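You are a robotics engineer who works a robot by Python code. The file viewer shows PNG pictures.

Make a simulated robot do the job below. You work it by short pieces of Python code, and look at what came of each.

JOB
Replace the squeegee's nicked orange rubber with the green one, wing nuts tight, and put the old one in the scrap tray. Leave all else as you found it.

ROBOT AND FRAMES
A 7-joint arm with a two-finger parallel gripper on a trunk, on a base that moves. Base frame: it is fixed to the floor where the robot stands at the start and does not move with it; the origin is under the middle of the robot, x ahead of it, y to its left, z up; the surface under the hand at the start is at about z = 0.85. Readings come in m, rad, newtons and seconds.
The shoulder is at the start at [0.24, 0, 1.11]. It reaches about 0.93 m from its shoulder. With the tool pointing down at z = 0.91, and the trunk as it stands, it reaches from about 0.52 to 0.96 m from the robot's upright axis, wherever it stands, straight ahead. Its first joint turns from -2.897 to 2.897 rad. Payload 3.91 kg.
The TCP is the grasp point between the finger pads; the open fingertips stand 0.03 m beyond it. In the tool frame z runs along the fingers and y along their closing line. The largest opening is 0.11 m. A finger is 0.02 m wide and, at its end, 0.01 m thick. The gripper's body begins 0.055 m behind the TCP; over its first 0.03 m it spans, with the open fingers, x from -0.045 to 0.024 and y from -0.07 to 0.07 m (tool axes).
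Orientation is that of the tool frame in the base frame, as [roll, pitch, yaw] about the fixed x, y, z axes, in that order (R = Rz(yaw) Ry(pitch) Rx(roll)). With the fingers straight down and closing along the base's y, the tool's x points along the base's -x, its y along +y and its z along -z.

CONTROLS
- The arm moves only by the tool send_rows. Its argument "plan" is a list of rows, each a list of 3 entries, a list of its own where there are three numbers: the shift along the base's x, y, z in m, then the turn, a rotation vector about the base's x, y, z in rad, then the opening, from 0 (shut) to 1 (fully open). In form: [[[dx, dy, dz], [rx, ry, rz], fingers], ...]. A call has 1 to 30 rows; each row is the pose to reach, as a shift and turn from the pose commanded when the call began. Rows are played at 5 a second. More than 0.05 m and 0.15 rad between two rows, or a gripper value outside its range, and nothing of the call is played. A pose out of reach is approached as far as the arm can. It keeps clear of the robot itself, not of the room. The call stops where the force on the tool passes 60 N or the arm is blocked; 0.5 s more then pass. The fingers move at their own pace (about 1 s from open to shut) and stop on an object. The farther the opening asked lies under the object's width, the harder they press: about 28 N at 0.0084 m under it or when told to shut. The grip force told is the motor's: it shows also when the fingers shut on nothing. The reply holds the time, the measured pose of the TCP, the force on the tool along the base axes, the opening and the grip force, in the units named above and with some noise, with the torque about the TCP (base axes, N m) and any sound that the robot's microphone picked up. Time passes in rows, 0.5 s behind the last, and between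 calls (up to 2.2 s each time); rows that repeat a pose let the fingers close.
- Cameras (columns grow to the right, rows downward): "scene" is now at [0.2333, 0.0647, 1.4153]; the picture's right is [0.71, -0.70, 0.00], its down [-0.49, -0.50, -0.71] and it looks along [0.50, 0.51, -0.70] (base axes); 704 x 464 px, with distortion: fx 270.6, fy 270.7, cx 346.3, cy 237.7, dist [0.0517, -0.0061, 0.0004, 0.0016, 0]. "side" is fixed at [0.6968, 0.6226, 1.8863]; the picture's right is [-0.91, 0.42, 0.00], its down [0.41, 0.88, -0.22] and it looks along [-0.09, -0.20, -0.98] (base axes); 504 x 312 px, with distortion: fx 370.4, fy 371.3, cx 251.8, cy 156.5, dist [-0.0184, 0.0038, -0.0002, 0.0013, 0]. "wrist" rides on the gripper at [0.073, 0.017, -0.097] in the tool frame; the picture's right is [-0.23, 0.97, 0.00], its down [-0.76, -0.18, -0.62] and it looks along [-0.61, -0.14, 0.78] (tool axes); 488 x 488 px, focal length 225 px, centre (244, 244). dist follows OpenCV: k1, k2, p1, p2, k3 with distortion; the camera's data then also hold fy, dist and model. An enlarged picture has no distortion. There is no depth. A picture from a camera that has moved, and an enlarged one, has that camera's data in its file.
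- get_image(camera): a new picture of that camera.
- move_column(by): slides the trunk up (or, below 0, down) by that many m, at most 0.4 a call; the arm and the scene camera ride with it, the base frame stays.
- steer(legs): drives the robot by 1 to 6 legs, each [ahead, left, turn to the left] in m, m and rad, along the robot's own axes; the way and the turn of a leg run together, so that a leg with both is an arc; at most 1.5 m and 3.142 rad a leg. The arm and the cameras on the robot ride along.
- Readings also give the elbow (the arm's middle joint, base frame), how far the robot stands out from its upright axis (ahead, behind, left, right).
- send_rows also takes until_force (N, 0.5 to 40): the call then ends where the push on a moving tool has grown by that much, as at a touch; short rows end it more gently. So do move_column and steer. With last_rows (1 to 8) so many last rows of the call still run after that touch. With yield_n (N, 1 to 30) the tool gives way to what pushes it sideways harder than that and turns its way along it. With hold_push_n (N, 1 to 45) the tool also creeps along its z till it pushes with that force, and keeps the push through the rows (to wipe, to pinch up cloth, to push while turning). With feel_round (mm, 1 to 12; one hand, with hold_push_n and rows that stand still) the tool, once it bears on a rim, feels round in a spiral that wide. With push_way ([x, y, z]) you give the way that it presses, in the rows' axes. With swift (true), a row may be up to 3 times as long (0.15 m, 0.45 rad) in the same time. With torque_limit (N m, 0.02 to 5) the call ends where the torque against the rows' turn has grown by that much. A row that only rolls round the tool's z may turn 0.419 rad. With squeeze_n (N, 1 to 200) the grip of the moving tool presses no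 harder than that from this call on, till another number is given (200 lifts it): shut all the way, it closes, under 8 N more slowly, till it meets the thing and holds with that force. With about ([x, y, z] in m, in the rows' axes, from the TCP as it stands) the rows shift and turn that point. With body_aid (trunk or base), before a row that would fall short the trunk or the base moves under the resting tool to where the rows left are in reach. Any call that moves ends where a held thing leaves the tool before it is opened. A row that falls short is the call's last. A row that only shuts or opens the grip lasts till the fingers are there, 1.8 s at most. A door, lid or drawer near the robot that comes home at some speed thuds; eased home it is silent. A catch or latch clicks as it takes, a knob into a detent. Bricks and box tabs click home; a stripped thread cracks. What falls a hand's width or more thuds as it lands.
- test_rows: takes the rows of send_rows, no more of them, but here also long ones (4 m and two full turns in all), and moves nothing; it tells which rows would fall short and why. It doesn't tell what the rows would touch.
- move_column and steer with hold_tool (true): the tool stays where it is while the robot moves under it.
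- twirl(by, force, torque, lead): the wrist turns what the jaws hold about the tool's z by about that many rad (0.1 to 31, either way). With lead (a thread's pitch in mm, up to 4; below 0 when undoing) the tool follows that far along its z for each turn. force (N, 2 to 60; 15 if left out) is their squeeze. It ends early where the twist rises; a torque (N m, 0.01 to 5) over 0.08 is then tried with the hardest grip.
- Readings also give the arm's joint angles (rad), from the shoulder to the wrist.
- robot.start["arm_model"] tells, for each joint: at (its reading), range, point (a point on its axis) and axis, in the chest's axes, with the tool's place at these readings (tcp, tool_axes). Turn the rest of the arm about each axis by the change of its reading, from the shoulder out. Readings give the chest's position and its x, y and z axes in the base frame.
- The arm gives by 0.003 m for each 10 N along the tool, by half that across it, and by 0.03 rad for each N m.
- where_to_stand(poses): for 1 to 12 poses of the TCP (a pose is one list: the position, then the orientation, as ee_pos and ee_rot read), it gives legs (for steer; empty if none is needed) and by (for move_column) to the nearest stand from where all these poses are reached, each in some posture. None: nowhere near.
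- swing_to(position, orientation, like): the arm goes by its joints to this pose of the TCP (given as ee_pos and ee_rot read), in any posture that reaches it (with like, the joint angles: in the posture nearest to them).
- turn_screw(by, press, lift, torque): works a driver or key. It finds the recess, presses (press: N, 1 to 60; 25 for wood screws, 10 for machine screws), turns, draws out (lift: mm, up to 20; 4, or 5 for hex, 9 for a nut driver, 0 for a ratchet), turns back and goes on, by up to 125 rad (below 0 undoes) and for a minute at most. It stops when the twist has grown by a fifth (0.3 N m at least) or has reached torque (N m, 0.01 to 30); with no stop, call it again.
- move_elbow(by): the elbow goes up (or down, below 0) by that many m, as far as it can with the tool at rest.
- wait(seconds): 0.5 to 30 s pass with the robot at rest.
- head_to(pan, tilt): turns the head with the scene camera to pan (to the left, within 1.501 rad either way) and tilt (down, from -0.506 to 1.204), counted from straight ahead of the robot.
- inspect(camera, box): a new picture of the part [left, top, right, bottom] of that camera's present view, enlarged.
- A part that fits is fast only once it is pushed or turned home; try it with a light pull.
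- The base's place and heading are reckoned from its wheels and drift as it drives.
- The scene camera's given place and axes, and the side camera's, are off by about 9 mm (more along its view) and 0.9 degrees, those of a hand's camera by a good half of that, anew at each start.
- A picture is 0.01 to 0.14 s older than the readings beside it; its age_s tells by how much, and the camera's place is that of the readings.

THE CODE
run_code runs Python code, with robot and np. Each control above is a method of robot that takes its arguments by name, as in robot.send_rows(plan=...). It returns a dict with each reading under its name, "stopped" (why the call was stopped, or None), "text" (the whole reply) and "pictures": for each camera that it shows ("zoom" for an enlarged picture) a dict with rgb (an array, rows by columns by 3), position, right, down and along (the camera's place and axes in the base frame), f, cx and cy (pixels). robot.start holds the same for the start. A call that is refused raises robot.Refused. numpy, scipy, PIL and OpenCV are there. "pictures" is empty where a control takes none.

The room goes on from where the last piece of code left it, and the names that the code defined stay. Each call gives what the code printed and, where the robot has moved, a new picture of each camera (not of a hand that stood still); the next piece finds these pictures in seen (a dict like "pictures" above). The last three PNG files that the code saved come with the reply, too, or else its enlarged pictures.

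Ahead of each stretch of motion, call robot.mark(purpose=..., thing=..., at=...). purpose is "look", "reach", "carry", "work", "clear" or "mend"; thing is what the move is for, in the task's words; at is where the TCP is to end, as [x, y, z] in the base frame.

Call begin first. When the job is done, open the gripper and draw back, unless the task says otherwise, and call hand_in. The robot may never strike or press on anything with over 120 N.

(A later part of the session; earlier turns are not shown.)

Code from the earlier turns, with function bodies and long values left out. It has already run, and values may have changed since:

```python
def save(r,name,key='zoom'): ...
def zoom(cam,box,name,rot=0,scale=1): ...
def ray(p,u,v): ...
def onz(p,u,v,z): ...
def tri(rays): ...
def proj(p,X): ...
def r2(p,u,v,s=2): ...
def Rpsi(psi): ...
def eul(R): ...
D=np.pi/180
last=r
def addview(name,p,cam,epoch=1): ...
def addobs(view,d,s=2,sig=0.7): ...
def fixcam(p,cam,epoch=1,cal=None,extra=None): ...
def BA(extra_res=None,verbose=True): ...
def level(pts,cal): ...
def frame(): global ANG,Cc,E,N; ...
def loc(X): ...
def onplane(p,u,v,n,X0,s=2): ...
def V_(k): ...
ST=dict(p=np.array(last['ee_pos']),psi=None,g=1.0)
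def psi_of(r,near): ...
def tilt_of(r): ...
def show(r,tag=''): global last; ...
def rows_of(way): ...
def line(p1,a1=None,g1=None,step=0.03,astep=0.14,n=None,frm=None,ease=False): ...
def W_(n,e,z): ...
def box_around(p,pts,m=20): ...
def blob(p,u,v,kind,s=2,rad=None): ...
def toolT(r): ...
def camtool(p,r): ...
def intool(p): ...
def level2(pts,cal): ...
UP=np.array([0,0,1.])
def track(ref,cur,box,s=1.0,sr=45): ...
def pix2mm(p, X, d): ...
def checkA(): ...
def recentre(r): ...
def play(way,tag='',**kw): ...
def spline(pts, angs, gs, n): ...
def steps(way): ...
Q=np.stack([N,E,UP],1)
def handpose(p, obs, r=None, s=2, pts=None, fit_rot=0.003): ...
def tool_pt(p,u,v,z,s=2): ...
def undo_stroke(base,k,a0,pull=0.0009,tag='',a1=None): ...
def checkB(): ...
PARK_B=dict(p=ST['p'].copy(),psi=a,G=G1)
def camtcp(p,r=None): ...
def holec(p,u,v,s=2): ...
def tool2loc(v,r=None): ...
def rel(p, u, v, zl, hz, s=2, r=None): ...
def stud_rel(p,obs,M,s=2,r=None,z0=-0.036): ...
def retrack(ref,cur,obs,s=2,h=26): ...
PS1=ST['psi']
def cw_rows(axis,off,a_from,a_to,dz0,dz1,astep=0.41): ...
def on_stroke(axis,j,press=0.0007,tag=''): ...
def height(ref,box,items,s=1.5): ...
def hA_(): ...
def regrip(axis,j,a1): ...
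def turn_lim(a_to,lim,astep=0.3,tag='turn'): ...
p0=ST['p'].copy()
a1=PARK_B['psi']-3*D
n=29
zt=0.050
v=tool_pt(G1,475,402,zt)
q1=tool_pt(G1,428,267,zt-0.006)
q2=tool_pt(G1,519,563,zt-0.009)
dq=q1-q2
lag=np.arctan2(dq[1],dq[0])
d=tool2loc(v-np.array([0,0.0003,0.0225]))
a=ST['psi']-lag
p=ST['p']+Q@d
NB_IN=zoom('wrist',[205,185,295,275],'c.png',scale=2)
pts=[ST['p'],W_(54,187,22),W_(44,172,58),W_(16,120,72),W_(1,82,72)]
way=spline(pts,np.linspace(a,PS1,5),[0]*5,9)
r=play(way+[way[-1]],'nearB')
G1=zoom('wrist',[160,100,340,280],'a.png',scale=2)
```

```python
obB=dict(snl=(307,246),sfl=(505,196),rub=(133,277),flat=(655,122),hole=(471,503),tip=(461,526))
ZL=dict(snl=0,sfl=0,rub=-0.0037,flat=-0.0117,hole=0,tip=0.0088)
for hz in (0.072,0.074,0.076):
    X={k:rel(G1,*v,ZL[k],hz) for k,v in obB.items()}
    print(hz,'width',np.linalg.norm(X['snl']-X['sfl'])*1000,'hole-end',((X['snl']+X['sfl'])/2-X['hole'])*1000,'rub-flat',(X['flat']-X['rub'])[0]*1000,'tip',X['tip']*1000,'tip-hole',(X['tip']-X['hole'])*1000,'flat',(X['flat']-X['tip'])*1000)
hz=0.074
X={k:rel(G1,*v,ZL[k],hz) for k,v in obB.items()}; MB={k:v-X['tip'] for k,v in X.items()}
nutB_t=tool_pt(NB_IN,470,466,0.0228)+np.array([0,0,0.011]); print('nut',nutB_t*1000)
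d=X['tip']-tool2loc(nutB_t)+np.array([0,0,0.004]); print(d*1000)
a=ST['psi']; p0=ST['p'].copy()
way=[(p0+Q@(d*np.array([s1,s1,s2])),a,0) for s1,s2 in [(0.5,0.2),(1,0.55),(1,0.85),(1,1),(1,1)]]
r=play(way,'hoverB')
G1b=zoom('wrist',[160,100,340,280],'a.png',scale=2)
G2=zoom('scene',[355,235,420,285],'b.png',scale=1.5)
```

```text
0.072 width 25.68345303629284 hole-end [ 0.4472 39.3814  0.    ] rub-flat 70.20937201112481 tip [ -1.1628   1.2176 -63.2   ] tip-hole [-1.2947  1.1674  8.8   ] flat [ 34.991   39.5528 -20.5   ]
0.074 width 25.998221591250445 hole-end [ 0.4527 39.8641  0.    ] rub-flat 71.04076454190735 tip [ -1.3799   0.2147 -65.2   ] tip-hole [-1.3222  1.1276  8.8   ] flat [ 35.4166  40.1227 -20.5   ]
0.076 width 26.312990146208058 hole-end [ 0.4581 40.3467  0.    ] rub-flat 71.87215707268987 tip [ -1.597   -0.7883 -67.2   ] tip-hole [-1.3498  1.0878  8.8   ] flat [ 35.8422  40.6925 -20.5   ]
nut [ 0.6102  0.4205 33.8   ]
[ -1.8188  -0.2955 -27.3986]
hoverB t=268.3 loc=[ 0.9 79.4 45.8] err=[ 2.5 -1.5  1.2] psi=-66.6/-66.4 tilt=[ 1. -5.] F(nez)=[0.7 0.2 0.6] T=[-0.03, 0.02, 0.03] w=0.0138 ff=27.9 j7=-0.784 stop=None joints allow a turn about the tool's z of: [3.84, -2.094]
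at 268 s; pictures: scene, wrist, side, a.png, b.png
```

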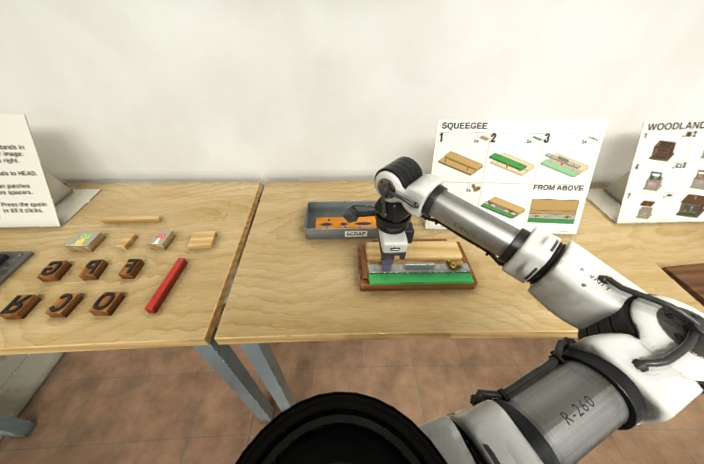

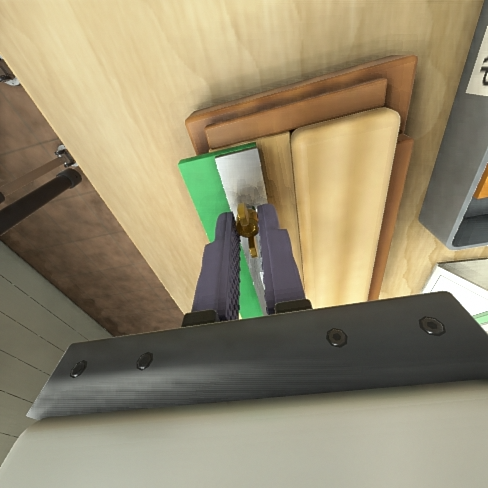

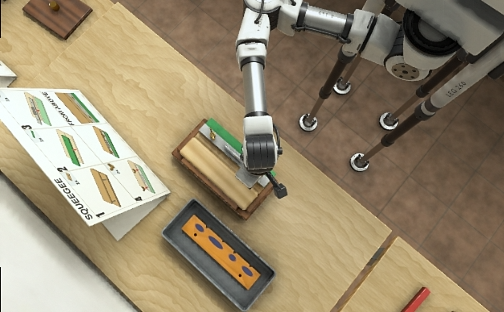

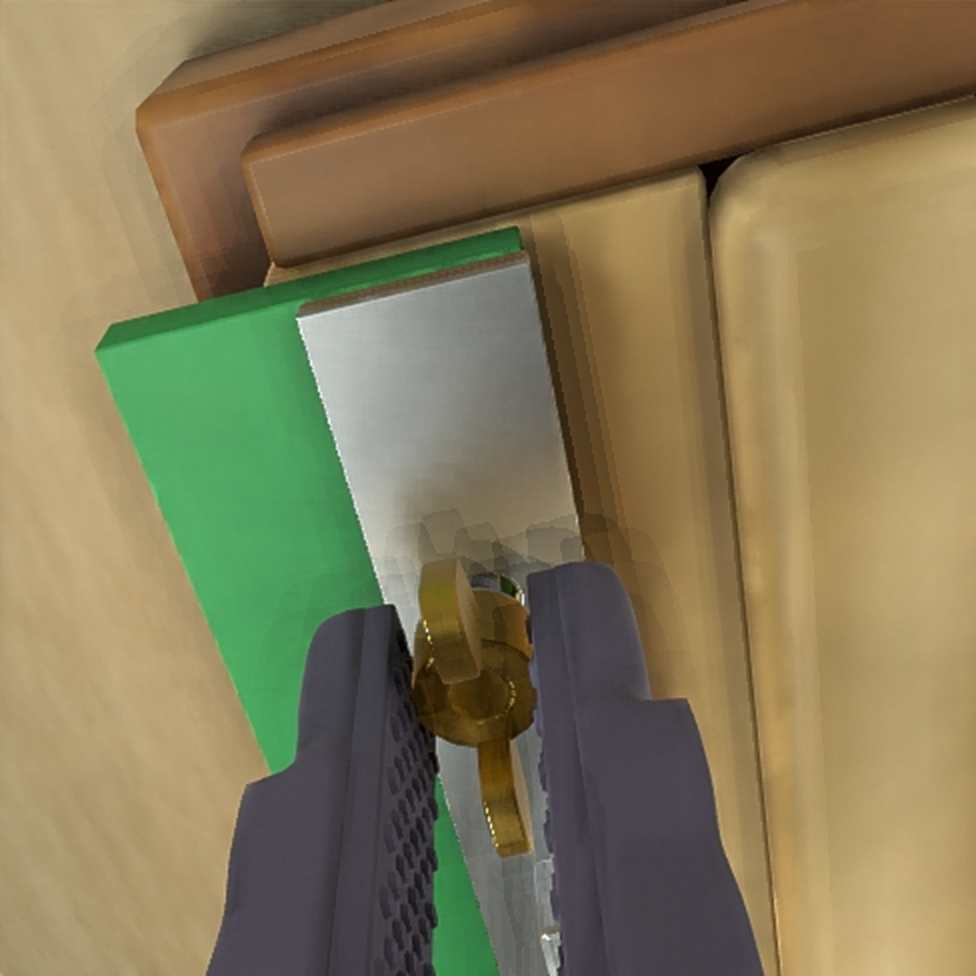

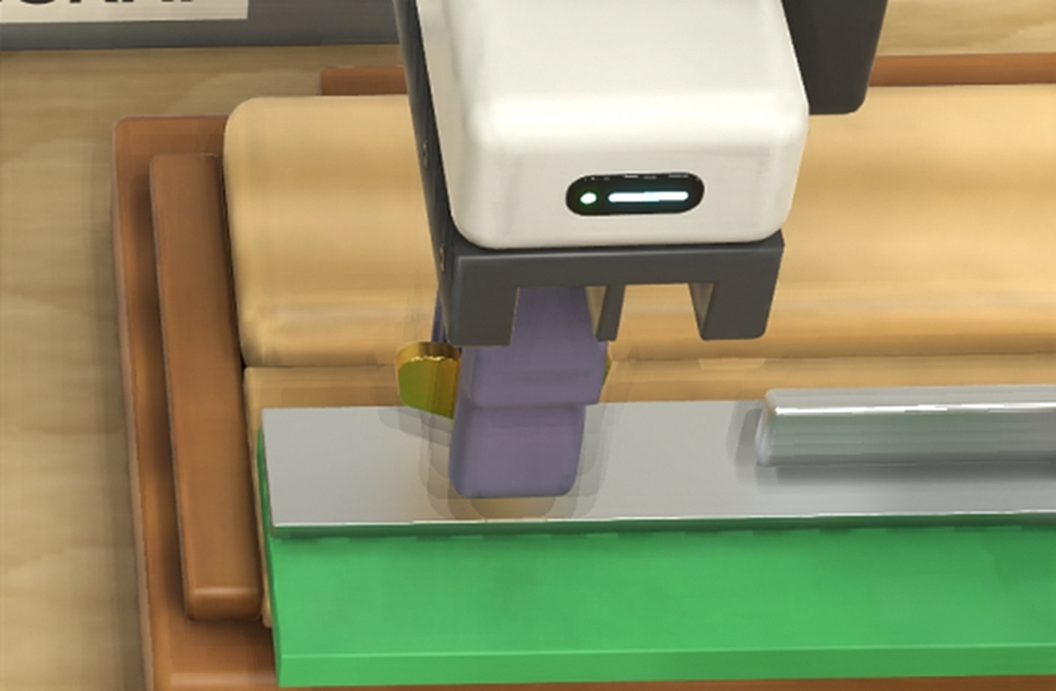

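```python
ob=dict(snl=(298,319),sfl=(529,261),rub=(96,354),flat=(704,169))
tp=stud_rel(G1b,ob,MB); need=tp-tool2loc(nutB_t); print('needed',need*1000)
c=fixcam(G2,'scene')
print('wing tip',loc(onplane(c,395,362,N,Cc,1.5)),'strip corner',loc(onplane(c,272,526,N,W_(-12,0,0),1.5)))
```

```text
stud tip from TCP [  0.12   0.24 -36.15] res [-0.4 -0.4  0.4  0.3 -0.4 -1.5  0.3  1.6]
needed [-0.2426 -0.2048 -2.3483]
wing tip [-0.     99.8621 29.7166] strip corner [-12.     119.9596   0.6576]
at 268 s; pictures: none, as the robot has not moved
```

```python
a=ST['psi']; p=ST['p']-N*0.0002-E*0.0003
r=play([(p-UP*0.0008*i,a,0) for i in range(1,14)],'onB',until_force=4)
G1c=zoom('wrist',[160,100,340,280],'a.png',scale=2)
ob2=retrack(G1b,G1c,ob); tp=stud_rel(G1c,ob2,MB); print('tip - nut base',(tp-tool2loc(nutB_t))*1000)
print('nut in hand',track(G1b,G1c,(425,600,535,855),2,sr=10))
G2=zoom('scene',[355,235,420,285],'b.png',scale=1.5)
```

```text
onB t=270.1 loc=[-1.7 80.  41.9] err=[-0.  -1.6  0. ] psi=-66.6/-66.4 tilt=[ 1. -5.] F(nez)=[0.2 0.6 0.2] T=[0.01, 0.02, 0.02] w=0.0138 ff=28.6 j7=-0.784 stop=stopped in row 7: the force on the tool changed by as much as was asked; the commanded pose now lies on the row's line, as far along as the tool got joints allow a turn about the tool's z of: [3.84, -2.094] stopped in row 7: the force on the tool changed by as much as was asked; the commanded pose now lies on the row's line, as far along as the tool got
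snl [307.9 326.9] 0.99; sfl [543.8 267.3] 0.95; rub [101.4 361.2] 0.99; flat [721.7 173.5] 0.99; 
stud tip from TCP [  1.53   0.18 -32.98] res [-0.4 -0.7  0.4  0.3 -0.3 -1.3  0.3  1.6]
tip - nut base [ 1.1655 -0.2663  0.8214]
nut in hand (array([ 0.0472, -0.0004]), 0.957546055316925)
at 270 s; pictures: scene, wrist, side, a.png, b.png
```

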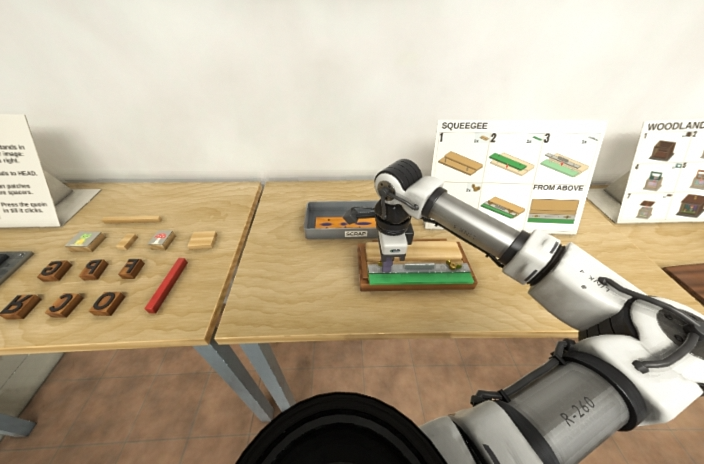

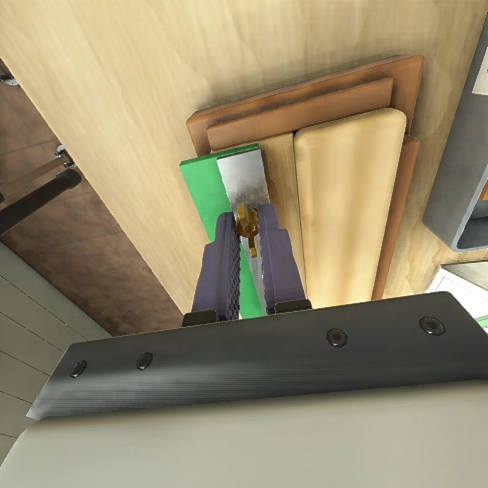

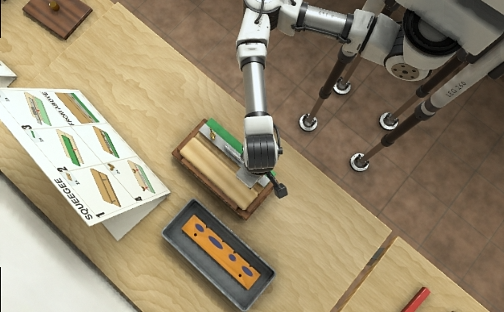

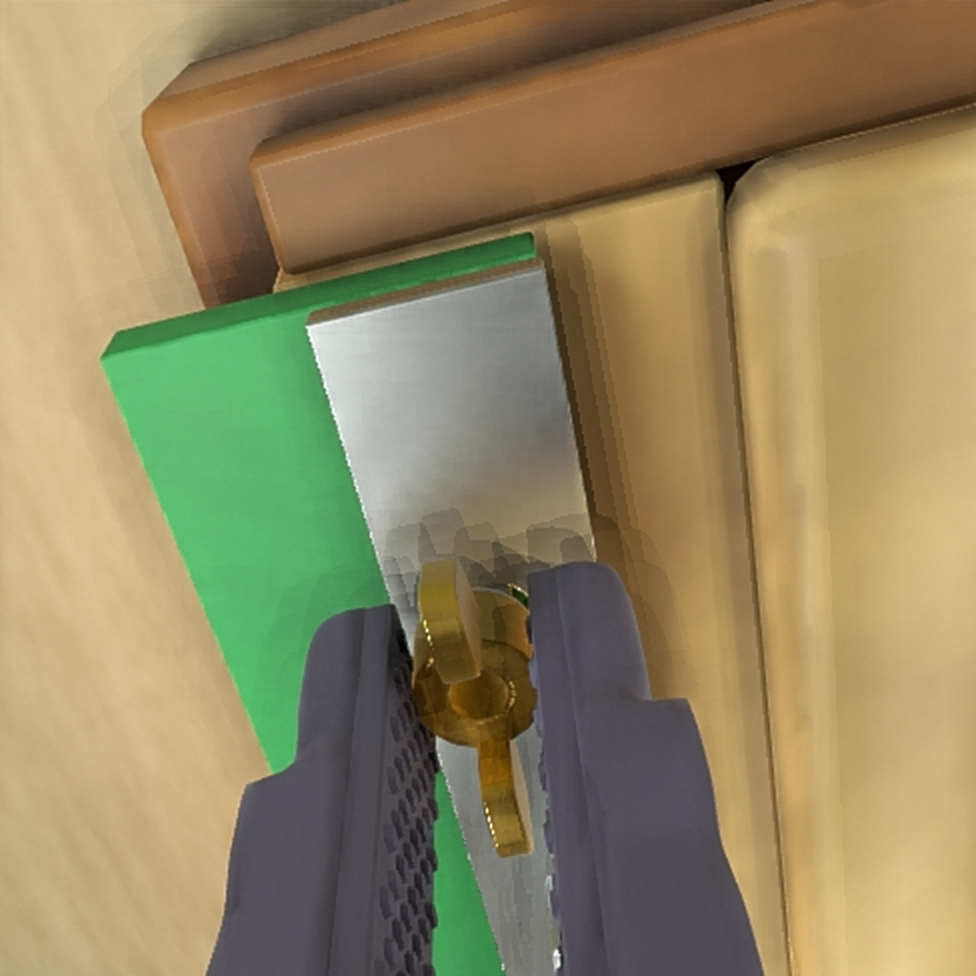

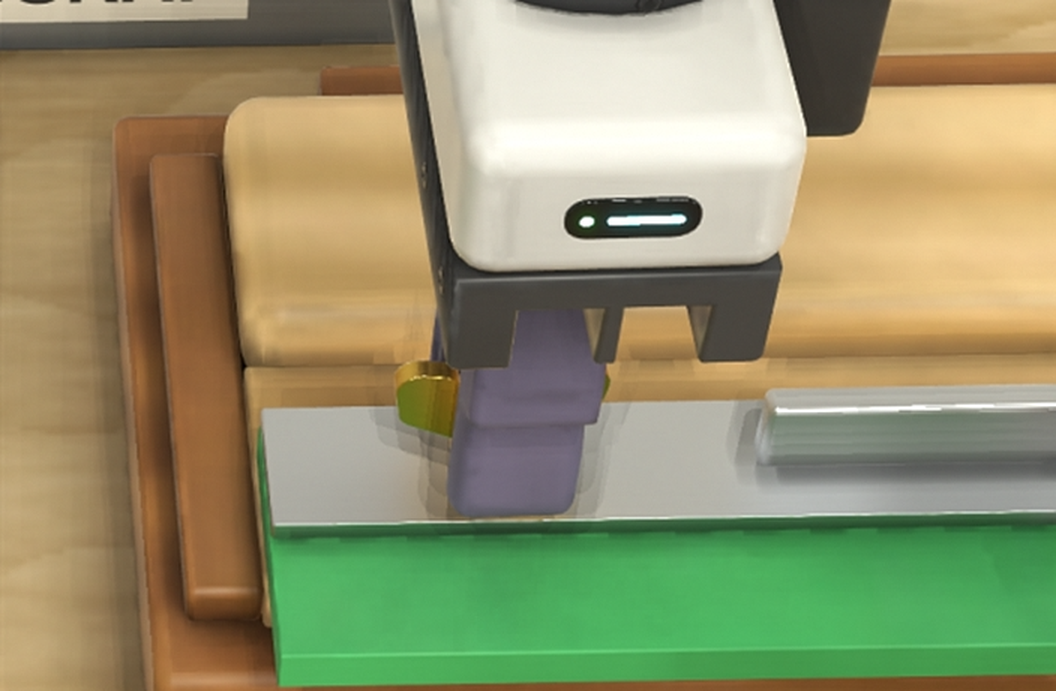

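```python
a=ST['psi']; p=ST['p']+N*0.0014-E*0.0003
r=play([(p+UP*0.0003,a,0)]+[(p-UP*0.0007*i,a,0) for i in range(0,12)],'onB',until_force=4)
G1d=zoom('wrist',[160,100,340,280],'a.png',scale=2)
ob3=retrack(G1c,G1d,ob2); tp=stud_rel(G1d,ob3,MB); print('tip - nut base',(tp-tool2loc(nutB_t))*1000)
print('nut in hand',track(G1b,G1d,(425,600,535,855),2,sr=10))
G2=zoom('scene',[355,235,420,285],'b.png',scale=1.5)
```

```text
onB t=272.0 loc=[-0.2 79.7 41.8] err=[ 0.  -1.5  0. ] psi=-66.7/-66.4 tilt=[ 5. -3.] F(nez)=[0.2 0.1 0.1] T=[-0.01, -0.04, 0.01] w=0.0138 ff=28.3 j7=-0.782 stop=stopped in row 7: the force on the tool changed by as much as was asked; the commanded pose now lies on the row's line, as far along as the tool got joints allow a turn about the tool's z of: [3.84, -2.094] stopped in row 7: the force on the tool changed by as much as was asked; the commanded pose now lies on the row's line, as far along as the tool got
snl [297.  328.3] 0.98; sfl [533.7 268. ] 0.97; rub [ 89.6 363.6] 0.99; flat [712.1 173.5] 0.99; 
stud tip from TCP [  0.78   0.53 -32.26] res [-0.4 -0.5  0.4  0.2 -0.3 -1.1  0.2  1.4]
tip - nut base [0.2406 0.0897 1.5449]
nut in hand (array([-0.0192,  0.0397]), 0.9698394536972046)
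at 272 s; pictures: scene, wrist, side, a.png, b.png
```

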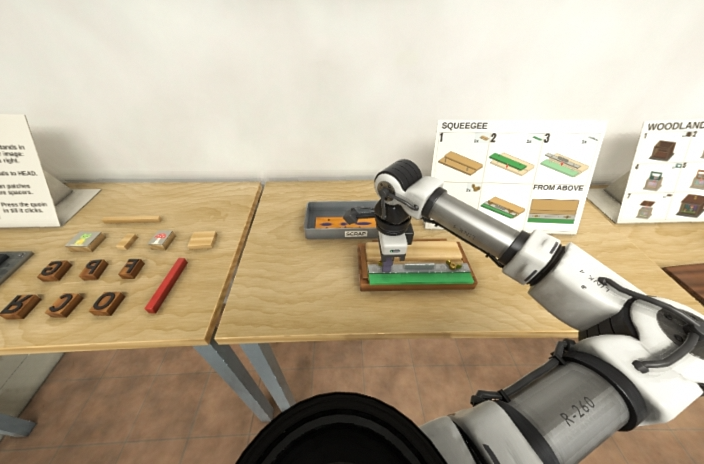

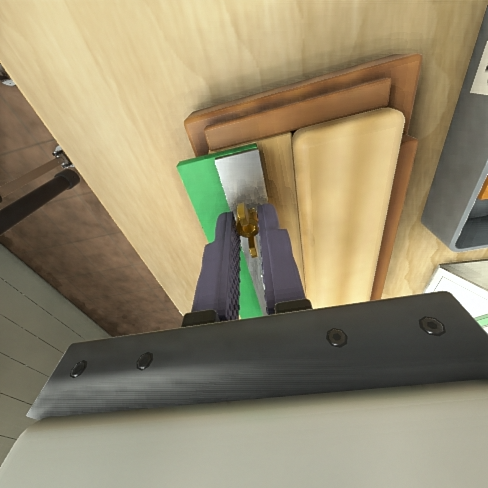

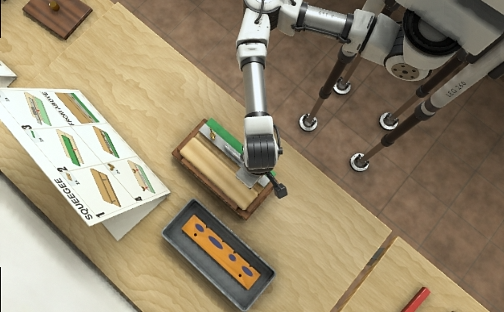

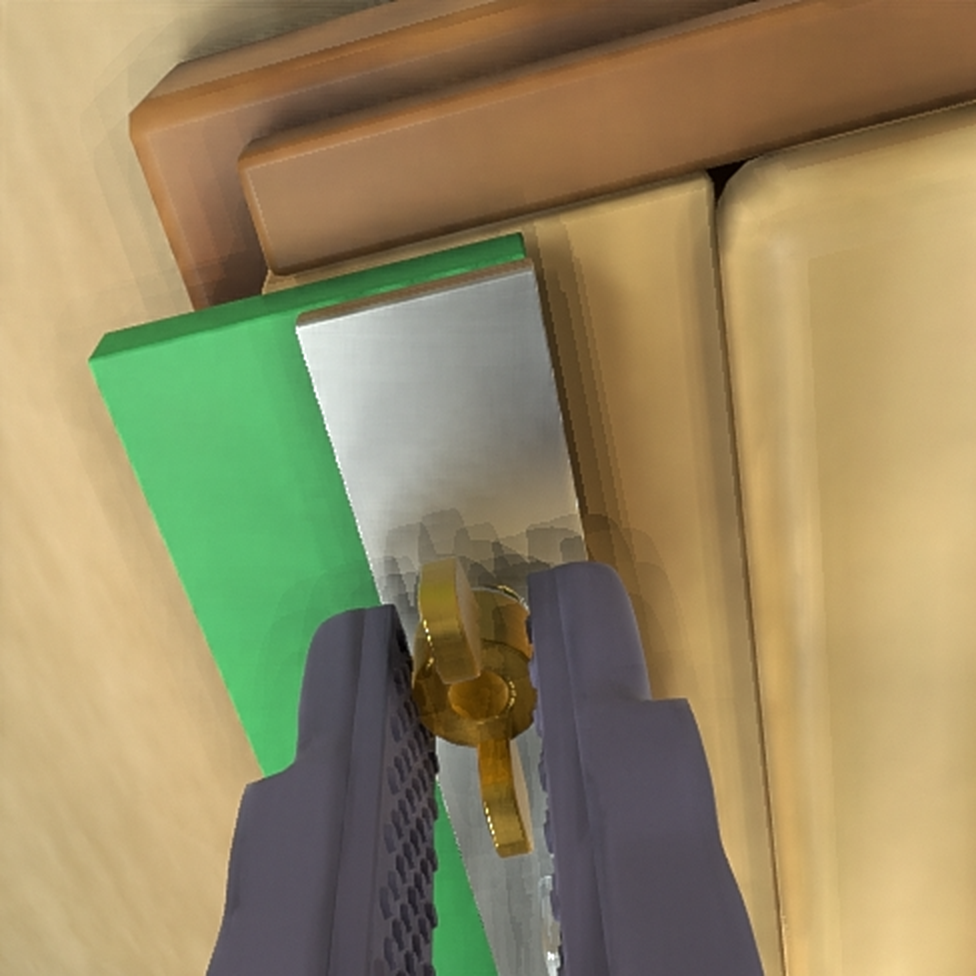

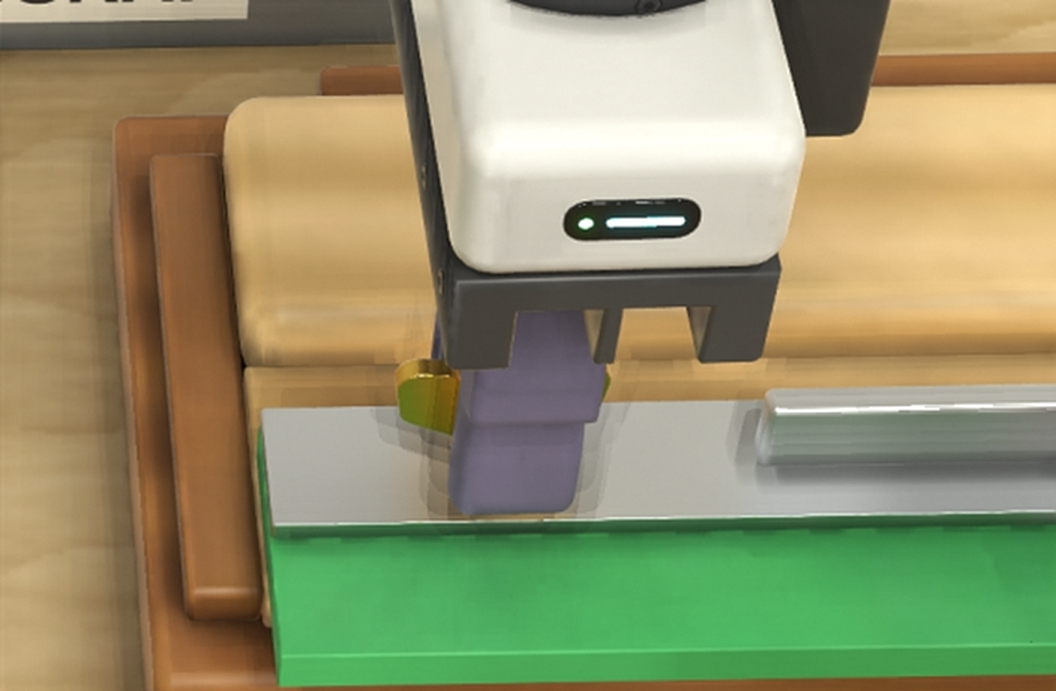

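```python
a=ST['psi']; p=ST['p']+N*0.0005-E*0.0005
r=play([(p,a,0),(p-UP*0.001,a,0),(p-UP*0.002,a,0),(p-UP*0.003,a,0),(p-UP*0.003,a,0),(p-UP*0.003,a,0)],'press')
G1e=zoom('wrist',[160,100,340,280],'a.png',scale=2)
ob4=retrack(G1d,G1e,ob3); tp=stud_rel(G1e,ob4,MB); print('tip - nut base',(tp-tool2loc(nutB_t))*1000)
print('nut in hand',track(G1b,G1e,(425,600,535,855),2,sr=10))
G2=zoom('scene',[355,235,420,285],'b.png',scale=1.5)
```

```text
press t=273.2 loc=[-0.7 78.5 37.9] err=[-0.6 -2.5 -0.9] psi=-66.7/-66.4 tilt=[1. 2.] F(nez)=[-1.2 -2.1 -0.9] T=[-0.04, -0.05, 0.02] w=0.0138 ff=28.1 j7=-0.787 stop=None mean force: [0.0, -1.66, -0.07] joints allow a turn about the tool's z of: [3.84, -2.094]
snl [286.7 336.5] 0.99; sfl [528.3 274. ] 0.97; rub [ 75.5 371.6] 1.0; flat [711.8 177.9] 0.99; 
stud tip from TCP [  0.12   1.31 -28.53] res [-0.5 -0.8  0.6  0.4 -0.3 -1.   0.2  1.4]
tip - nut base [-0.3515  0.6642  5.2705]
nut in hand (array([-0.1445,  0.3272]), 0.8709948062896729)
at 273 s; pictures: scene, wrist, side, a.png, b.png
```

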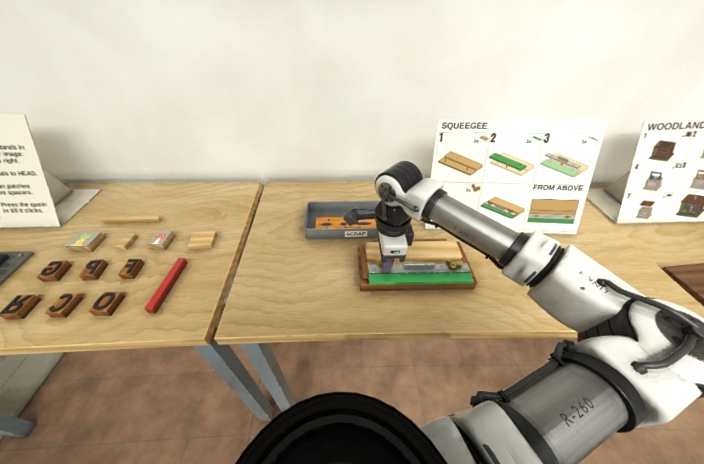

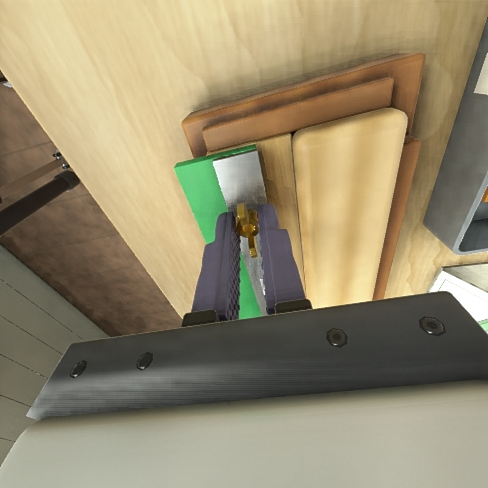

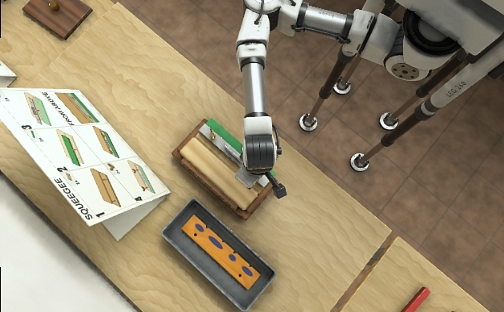

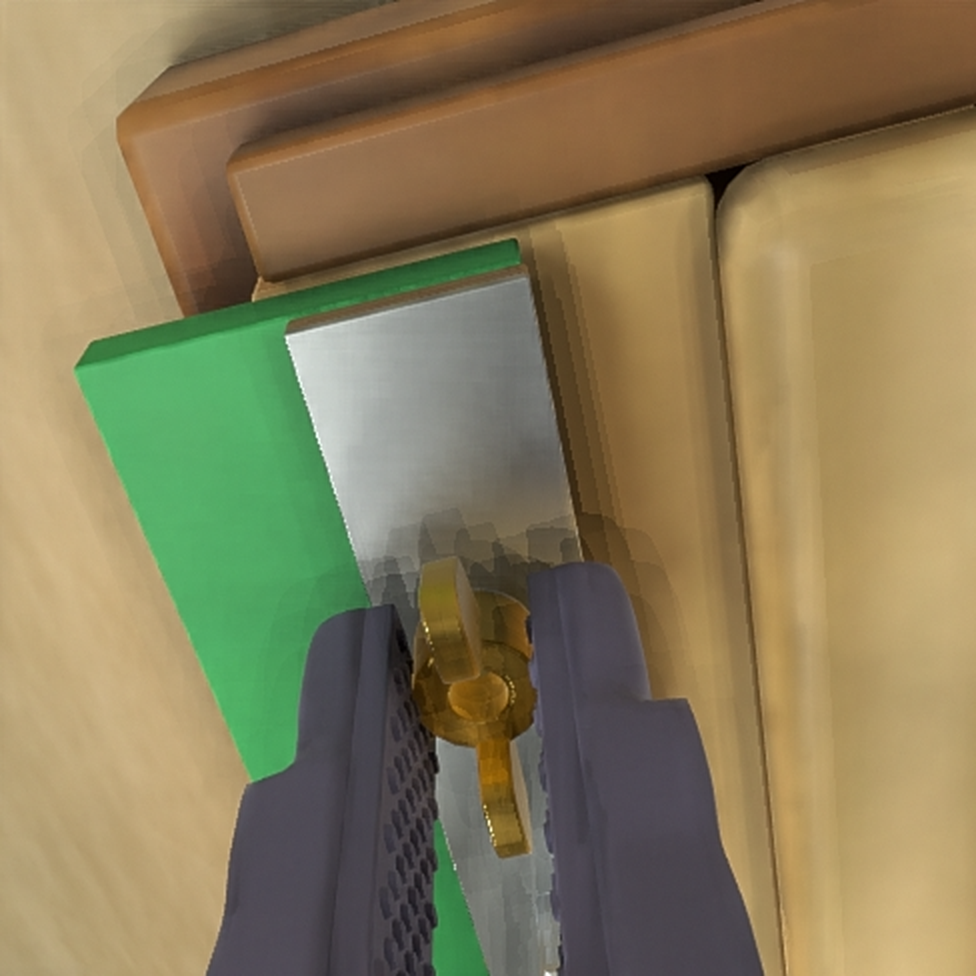

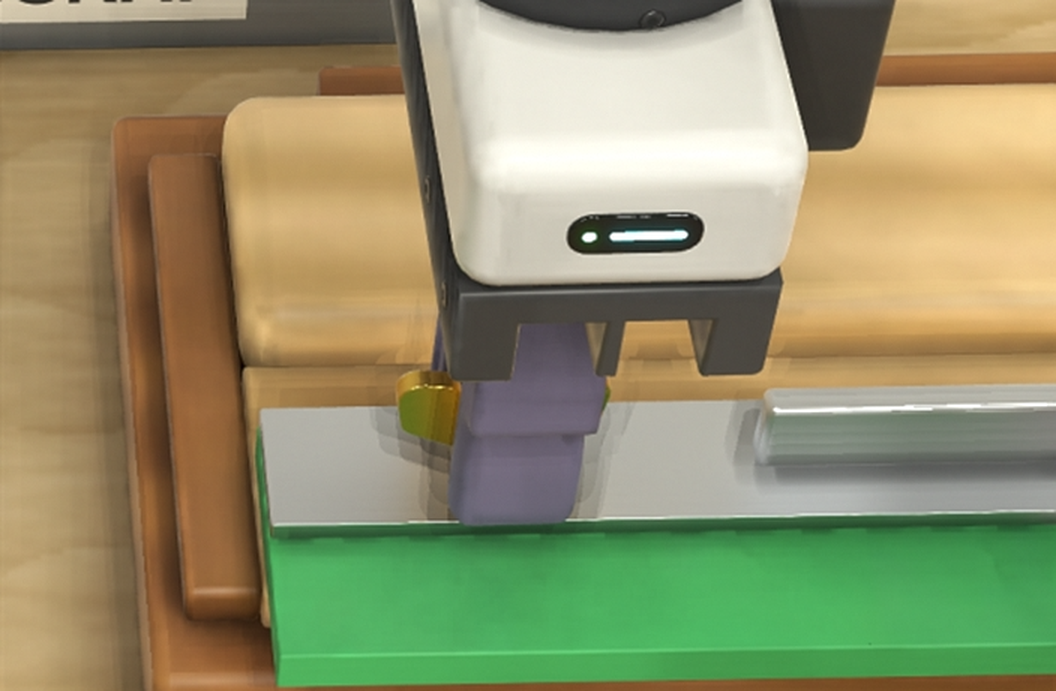

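```python
robot.mark(purpose='work',thing='left wing nut',at=W_(0,80.4,33.5).tolist())
PS1=ST['psi']; PS0=PS1-np.pi
off=E*0.0008
axisB=ST['p']+off-E*0.0004-N*0.0001-UP*0.0002
way=[(ST['p']-UP*0.0014-E*0.0003,PS1,0.0)]+cw_rows(axisB,off,PS1,PS0,-0.0012,-0.0017,0.35)
r=play(way,'j=1',torque_limit=0.3); jB=1
REF_B2=zoom('scene',[355,235,420,285],'b.png',scale=1.5)
G1=zoom('wrist',[170,140,330,300],'a.png',scale=1.5)
```

```text
j=1 t=275.8 loc=[ 0.3 81.1 35.8] err=[-0.1 -0.8 -1.1] psi=-247.0/-246.4 tilt=[ 1. -4.] F(nez)=[1.1 0.3 2.7] T=[-0.01, 0.02, 0.01] w=0.0138 ff=27.6 j7=2.365 stop=None joints allow a turn about the tool's z of: [0.698, -5.236]
at 276 s; pictures: scene, wrist, side, b.png, a.png
```

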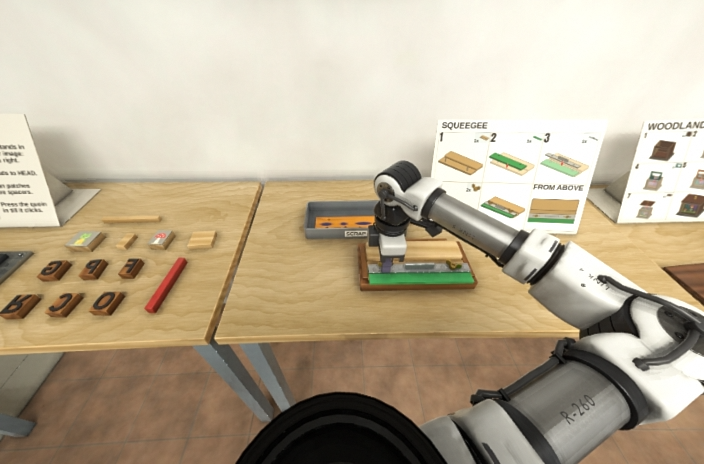

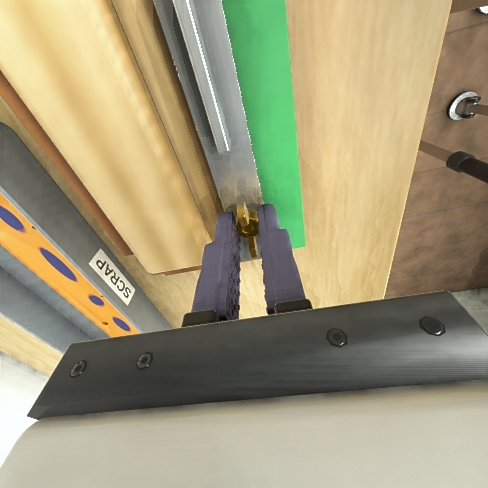

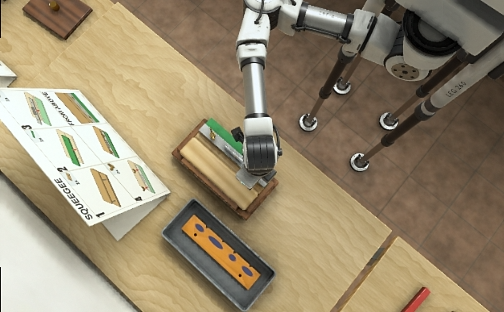

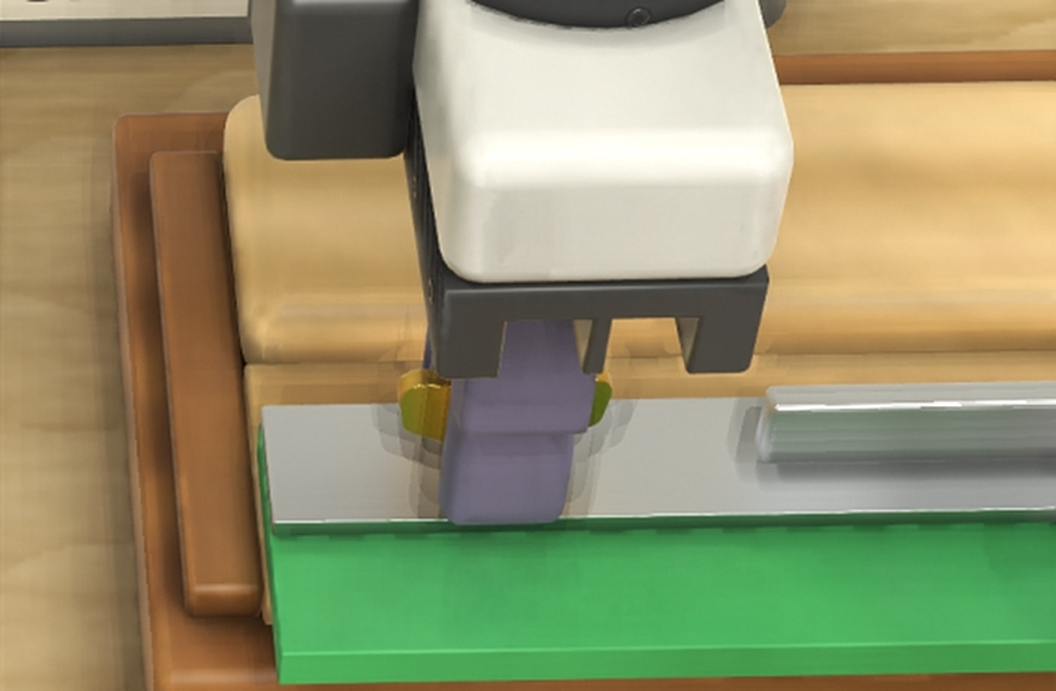

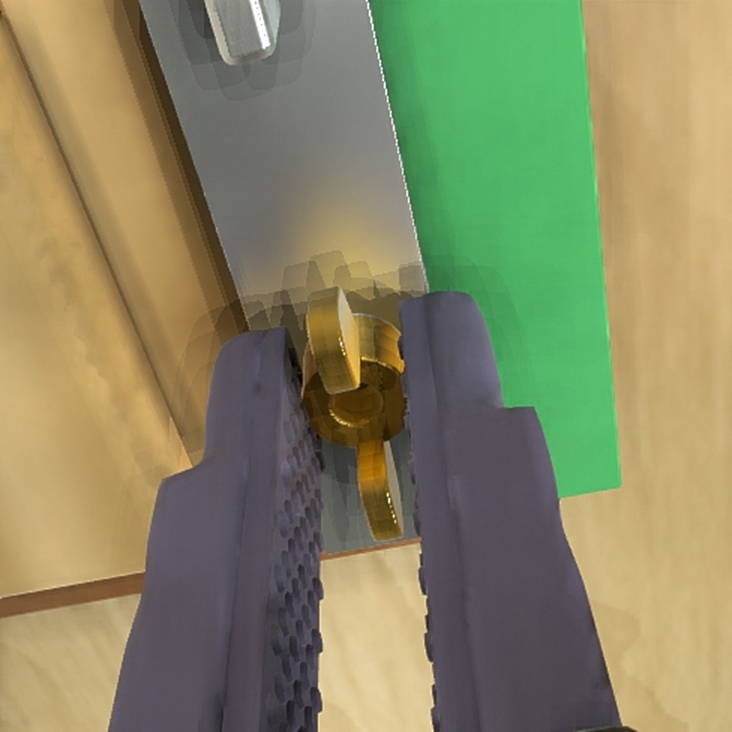

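```python
ITB=dict(wing=((392,388,440,445),(420,372),0),rib=((752,380,850,470),(775,392),0.7),corner=((250,500,320,545),(273,524),-12))
def hB_():
    o=height(REF_B2,[355,235,420,285],ITB); print('    wing top over rib/corner',(o['wing']-o['rib'])[1:].round(2),(o['wing']-o['corner'])[1:].round(2)); return (o['wing']-o['corner'])[2]
hs_=[hB_()]
axisB=axisB+recentre(last)*0.7+UP*0.0005
while jB<7:
    r=on_stroke(axisB,jB,press=0.0007 if jB<3 else 0.0002); jB+=1; axisB=axisB+recentre(r)*0.5; hs_.append(hB_())
    if r['stopped'] or abs(r['width']-0.0137)>0.0009 or abs(r['ft_torque'][2])>0.12: break
    if jB==4 and hs_[0]-hs_[-1]<0.7: print('not sinking'); break
G1=zoom('wrist',[170,140,330,300],'a.png',scale=1.5)
G2=zoom('scene',[355,235,420,285],'b.png',scale=1.5)
```

```text
wing top over rib/corner [61.76  8.33] [-24.44  25.63]
j=2 t=281.3 loc=[-0.1 78.6 37.6] err=[ 0.1 -2.6  0.2] psi=-246.6/-246.4 tilt=[-2.  0.] F(nez)=[ 0.3 -0.3  2.8] T=[0.01, -0.04, 0.06] w=0.0138 ff=27.9 j7=2.356 stop=None joints allow a turn about the tool's z of: [0.698, -5.236]
    wing top over rib/corner [61.67  7.89] [-24.47  25.1 ]
j=3 t=286.8 loc=[-0.3 78.9 36.7] err=[-0.2 -2.4 -0.2] psi=-246.5/-246.4 tilt=[-4.  3.] F(nez)=[ 1.7 -1.4  2.7] T=[-0.02, 0.02, 0.02] w=0.0138 ff=28.3 j7=2.342 stop=None joints allow a turn about the tool's z of: [0.698, -5.236]
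    wing top over rib/corner [61.74  7.35] [-24.42  24.63]
j=4 t=292.5 loc=[-0.4 79.5 36.3] err=[-0.7 -1.8 -0.6] psi=-246.7/-246.4 tilt=[-5.  0.] F(nez)=[-2.1 -0.1  0.2] T=[-0.01, -0.02, -0.01] w=0.0138 ff=28.0 j7=2.347 stop=None joints allow a turn about the tool's z of: [0.698, -5.236]
    wing top over rib/corner [61.82  7.19] [-24.32  24.42]
j=5 t=298.0 loc=[-0.8 78.8 33.9] err=[-0.7 -2.6 -2.5] psi=-246.9/-246.4 tilt=[ 3. -4.] F(nez)=[ 0.4 -3.9 -0.1] T=[-0.01, -0.05, 0.06] w=0.0138 ff=28.3 j7=2.354 stop=None joints allow a turn about the tool's z of: [0.698, -5.236]
    wing top over rib/corner [61.86  6.56] [-24.35  24.29]
j=6 t=303.5 loc=[-1.  79.1 36.9] err=[-1.1 -2.2  1. ] psi=-246.7/-246.4 tilt=[-2. -3.] F(nez)=[0.9 0.3 4.1] T=[-0.07, 0.05, 0.03] w=0.0138 ff=28.4 j7=2.349 stop=None joints allow a turn about the tool's z of: [0.698, -5.236]
    wing top over rib/corner [61.84  6.13] [-24.32  23.79]
j=7 t=309.0 loc=[ 0.3 79.6 33.5] err=[-0.1 -1.2 -1.9] psi=-246.6/-246.4 tilt=[-1.  2.] F(nez)=[-0.4  2.2  0.1] T=[-0.02, -0.02, 0.02] w=0.0138 ff=28.1 j7=2.344 stop=None joints allow a turn about the tool's z of: [0.698, -5.236]
    wing top over rib/corner [62.01  5.97] [-24.41  23.46]
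at 309 s; pictures: scene, wrist, side, a.png, b.png
```

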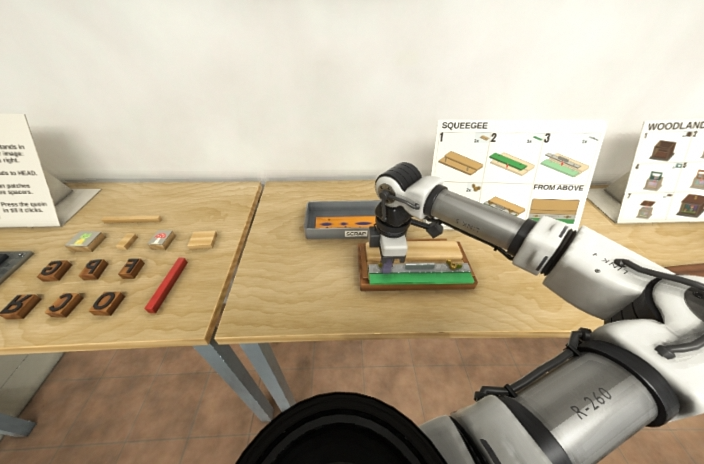

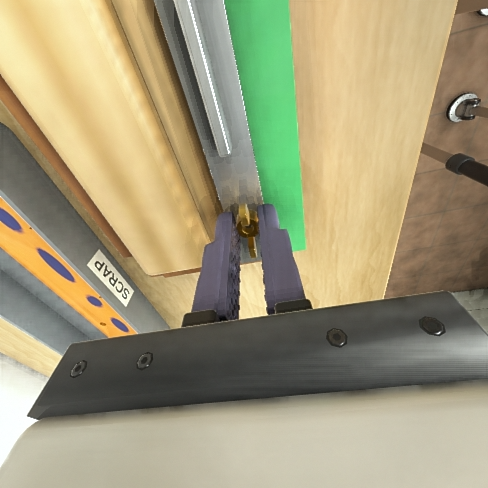

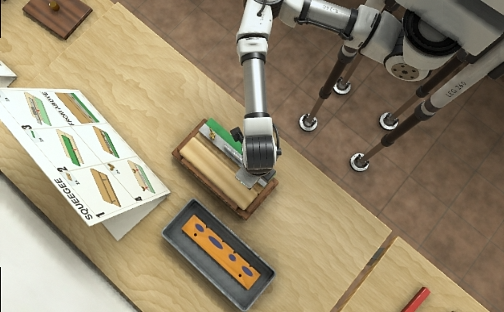

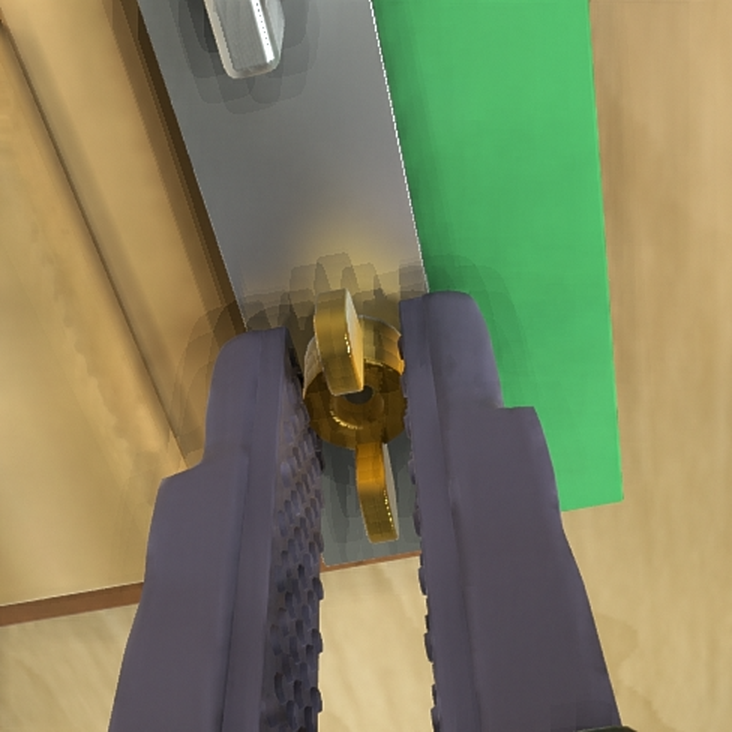

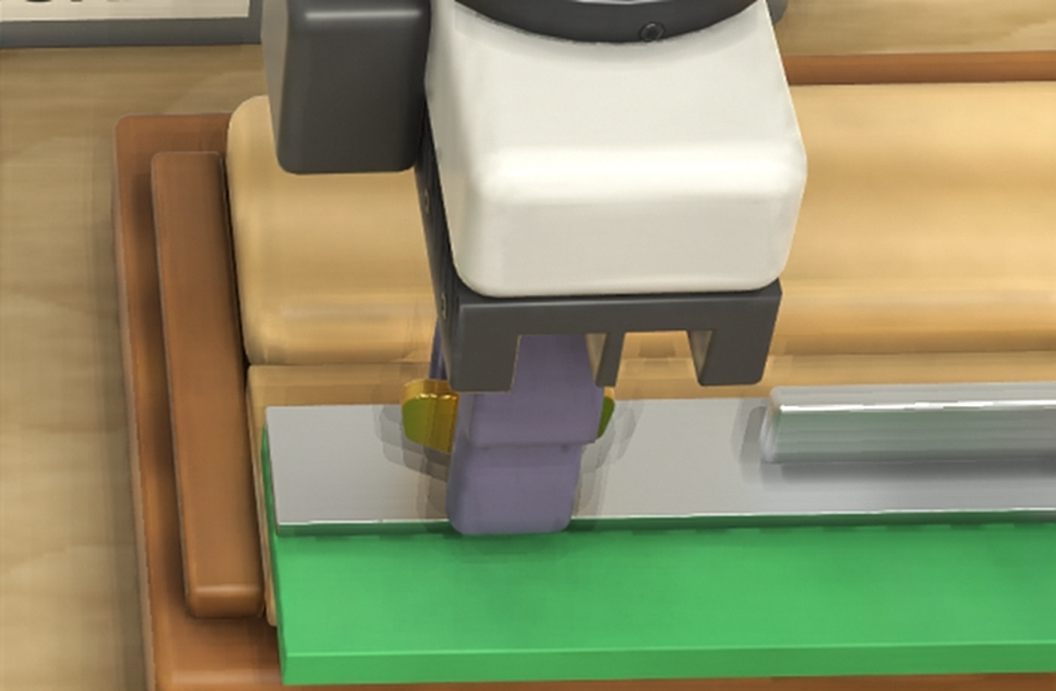

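```python
regrip(axisB,jB,PS1); r=turn_lim(PS0+0.15,0.15,astep=0.35,tag='j=8')
G1=zoom('wrist',[170,140,330,300],'c.png',scale=1.5)
if not r['stopped'] and abs(r['width']-0.0138)<0.0004:
    jB+=1; axisB=axisB+recentre(r)*0.5
    regrip(axisB,jB,PS1+0.15)
    r=turn_lim(ST['psi']-0.9,0.3,astep=0.12,tag='snug')
G1=zoom('wrist',[170,140,330,300],'a.png',scale=1.5)
G2=zoom('scene',[355,235,420,285],'b.png',scale=1.5)
```

```text
regrip t=312.8 loc=[-0.7 80.  34.7] err=[-1.1 -1.4 -0.9] psi=-66.4/-66.4 tilt=[ 3. -4.] F(nez)=[-0.9  0.3  0.6] T=[-0.01, 0.0, 0.0] w=0.0138 ff=27.8 j7=-0.791 stop=None joints allow a turn about the tool's z of: [3.84, -2.094]
j=8 t=315.1 loc=[-0.9 79.5 35.8] err=[-1.1 -1.9  0.7] psi=-238.2/-237.8 tilt=[ 2. -1.] F(nez)=[ 0.4 -3.4  3.5] T=[-0.03, -0.04, 0.08] w=0.0138 ff=27.9 j7=2.201 stop=None joints allow a turn about the tool's z of: [0.873, -5.061]
regrip t=319.5 loc=[-0.5 79.1 35.7] err=[-0.7 -2.   0.6] psi=-57.7/-57.8 tilt=[2. 2.] F(nez)=[-1.4 -1.4  0.9] T=[-0.04, 0.02, 0.02] w=0.0138 ff=27.8 j7=-0.946 stop=None joints allow a turn about the tool's z of: [4.014, -1.92]
snug t=322.0 loc=[-0.9 79.6 35.5] err=[-1.2 -1.7  0.5] psi=-109.1/-109.4 tilt=[-3.  1.] F(nez)=[-3.5  3.3  0.4] T=[-0.07, -0.07, 0.21] w=0.0133 ff=28.5 j7=-0.051 stop=None joints allow a turn about the tool's z of: [2.967, -2.967]
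at 322 s; pictures: scene, wrist, side, c.png, a.png, b.png
```

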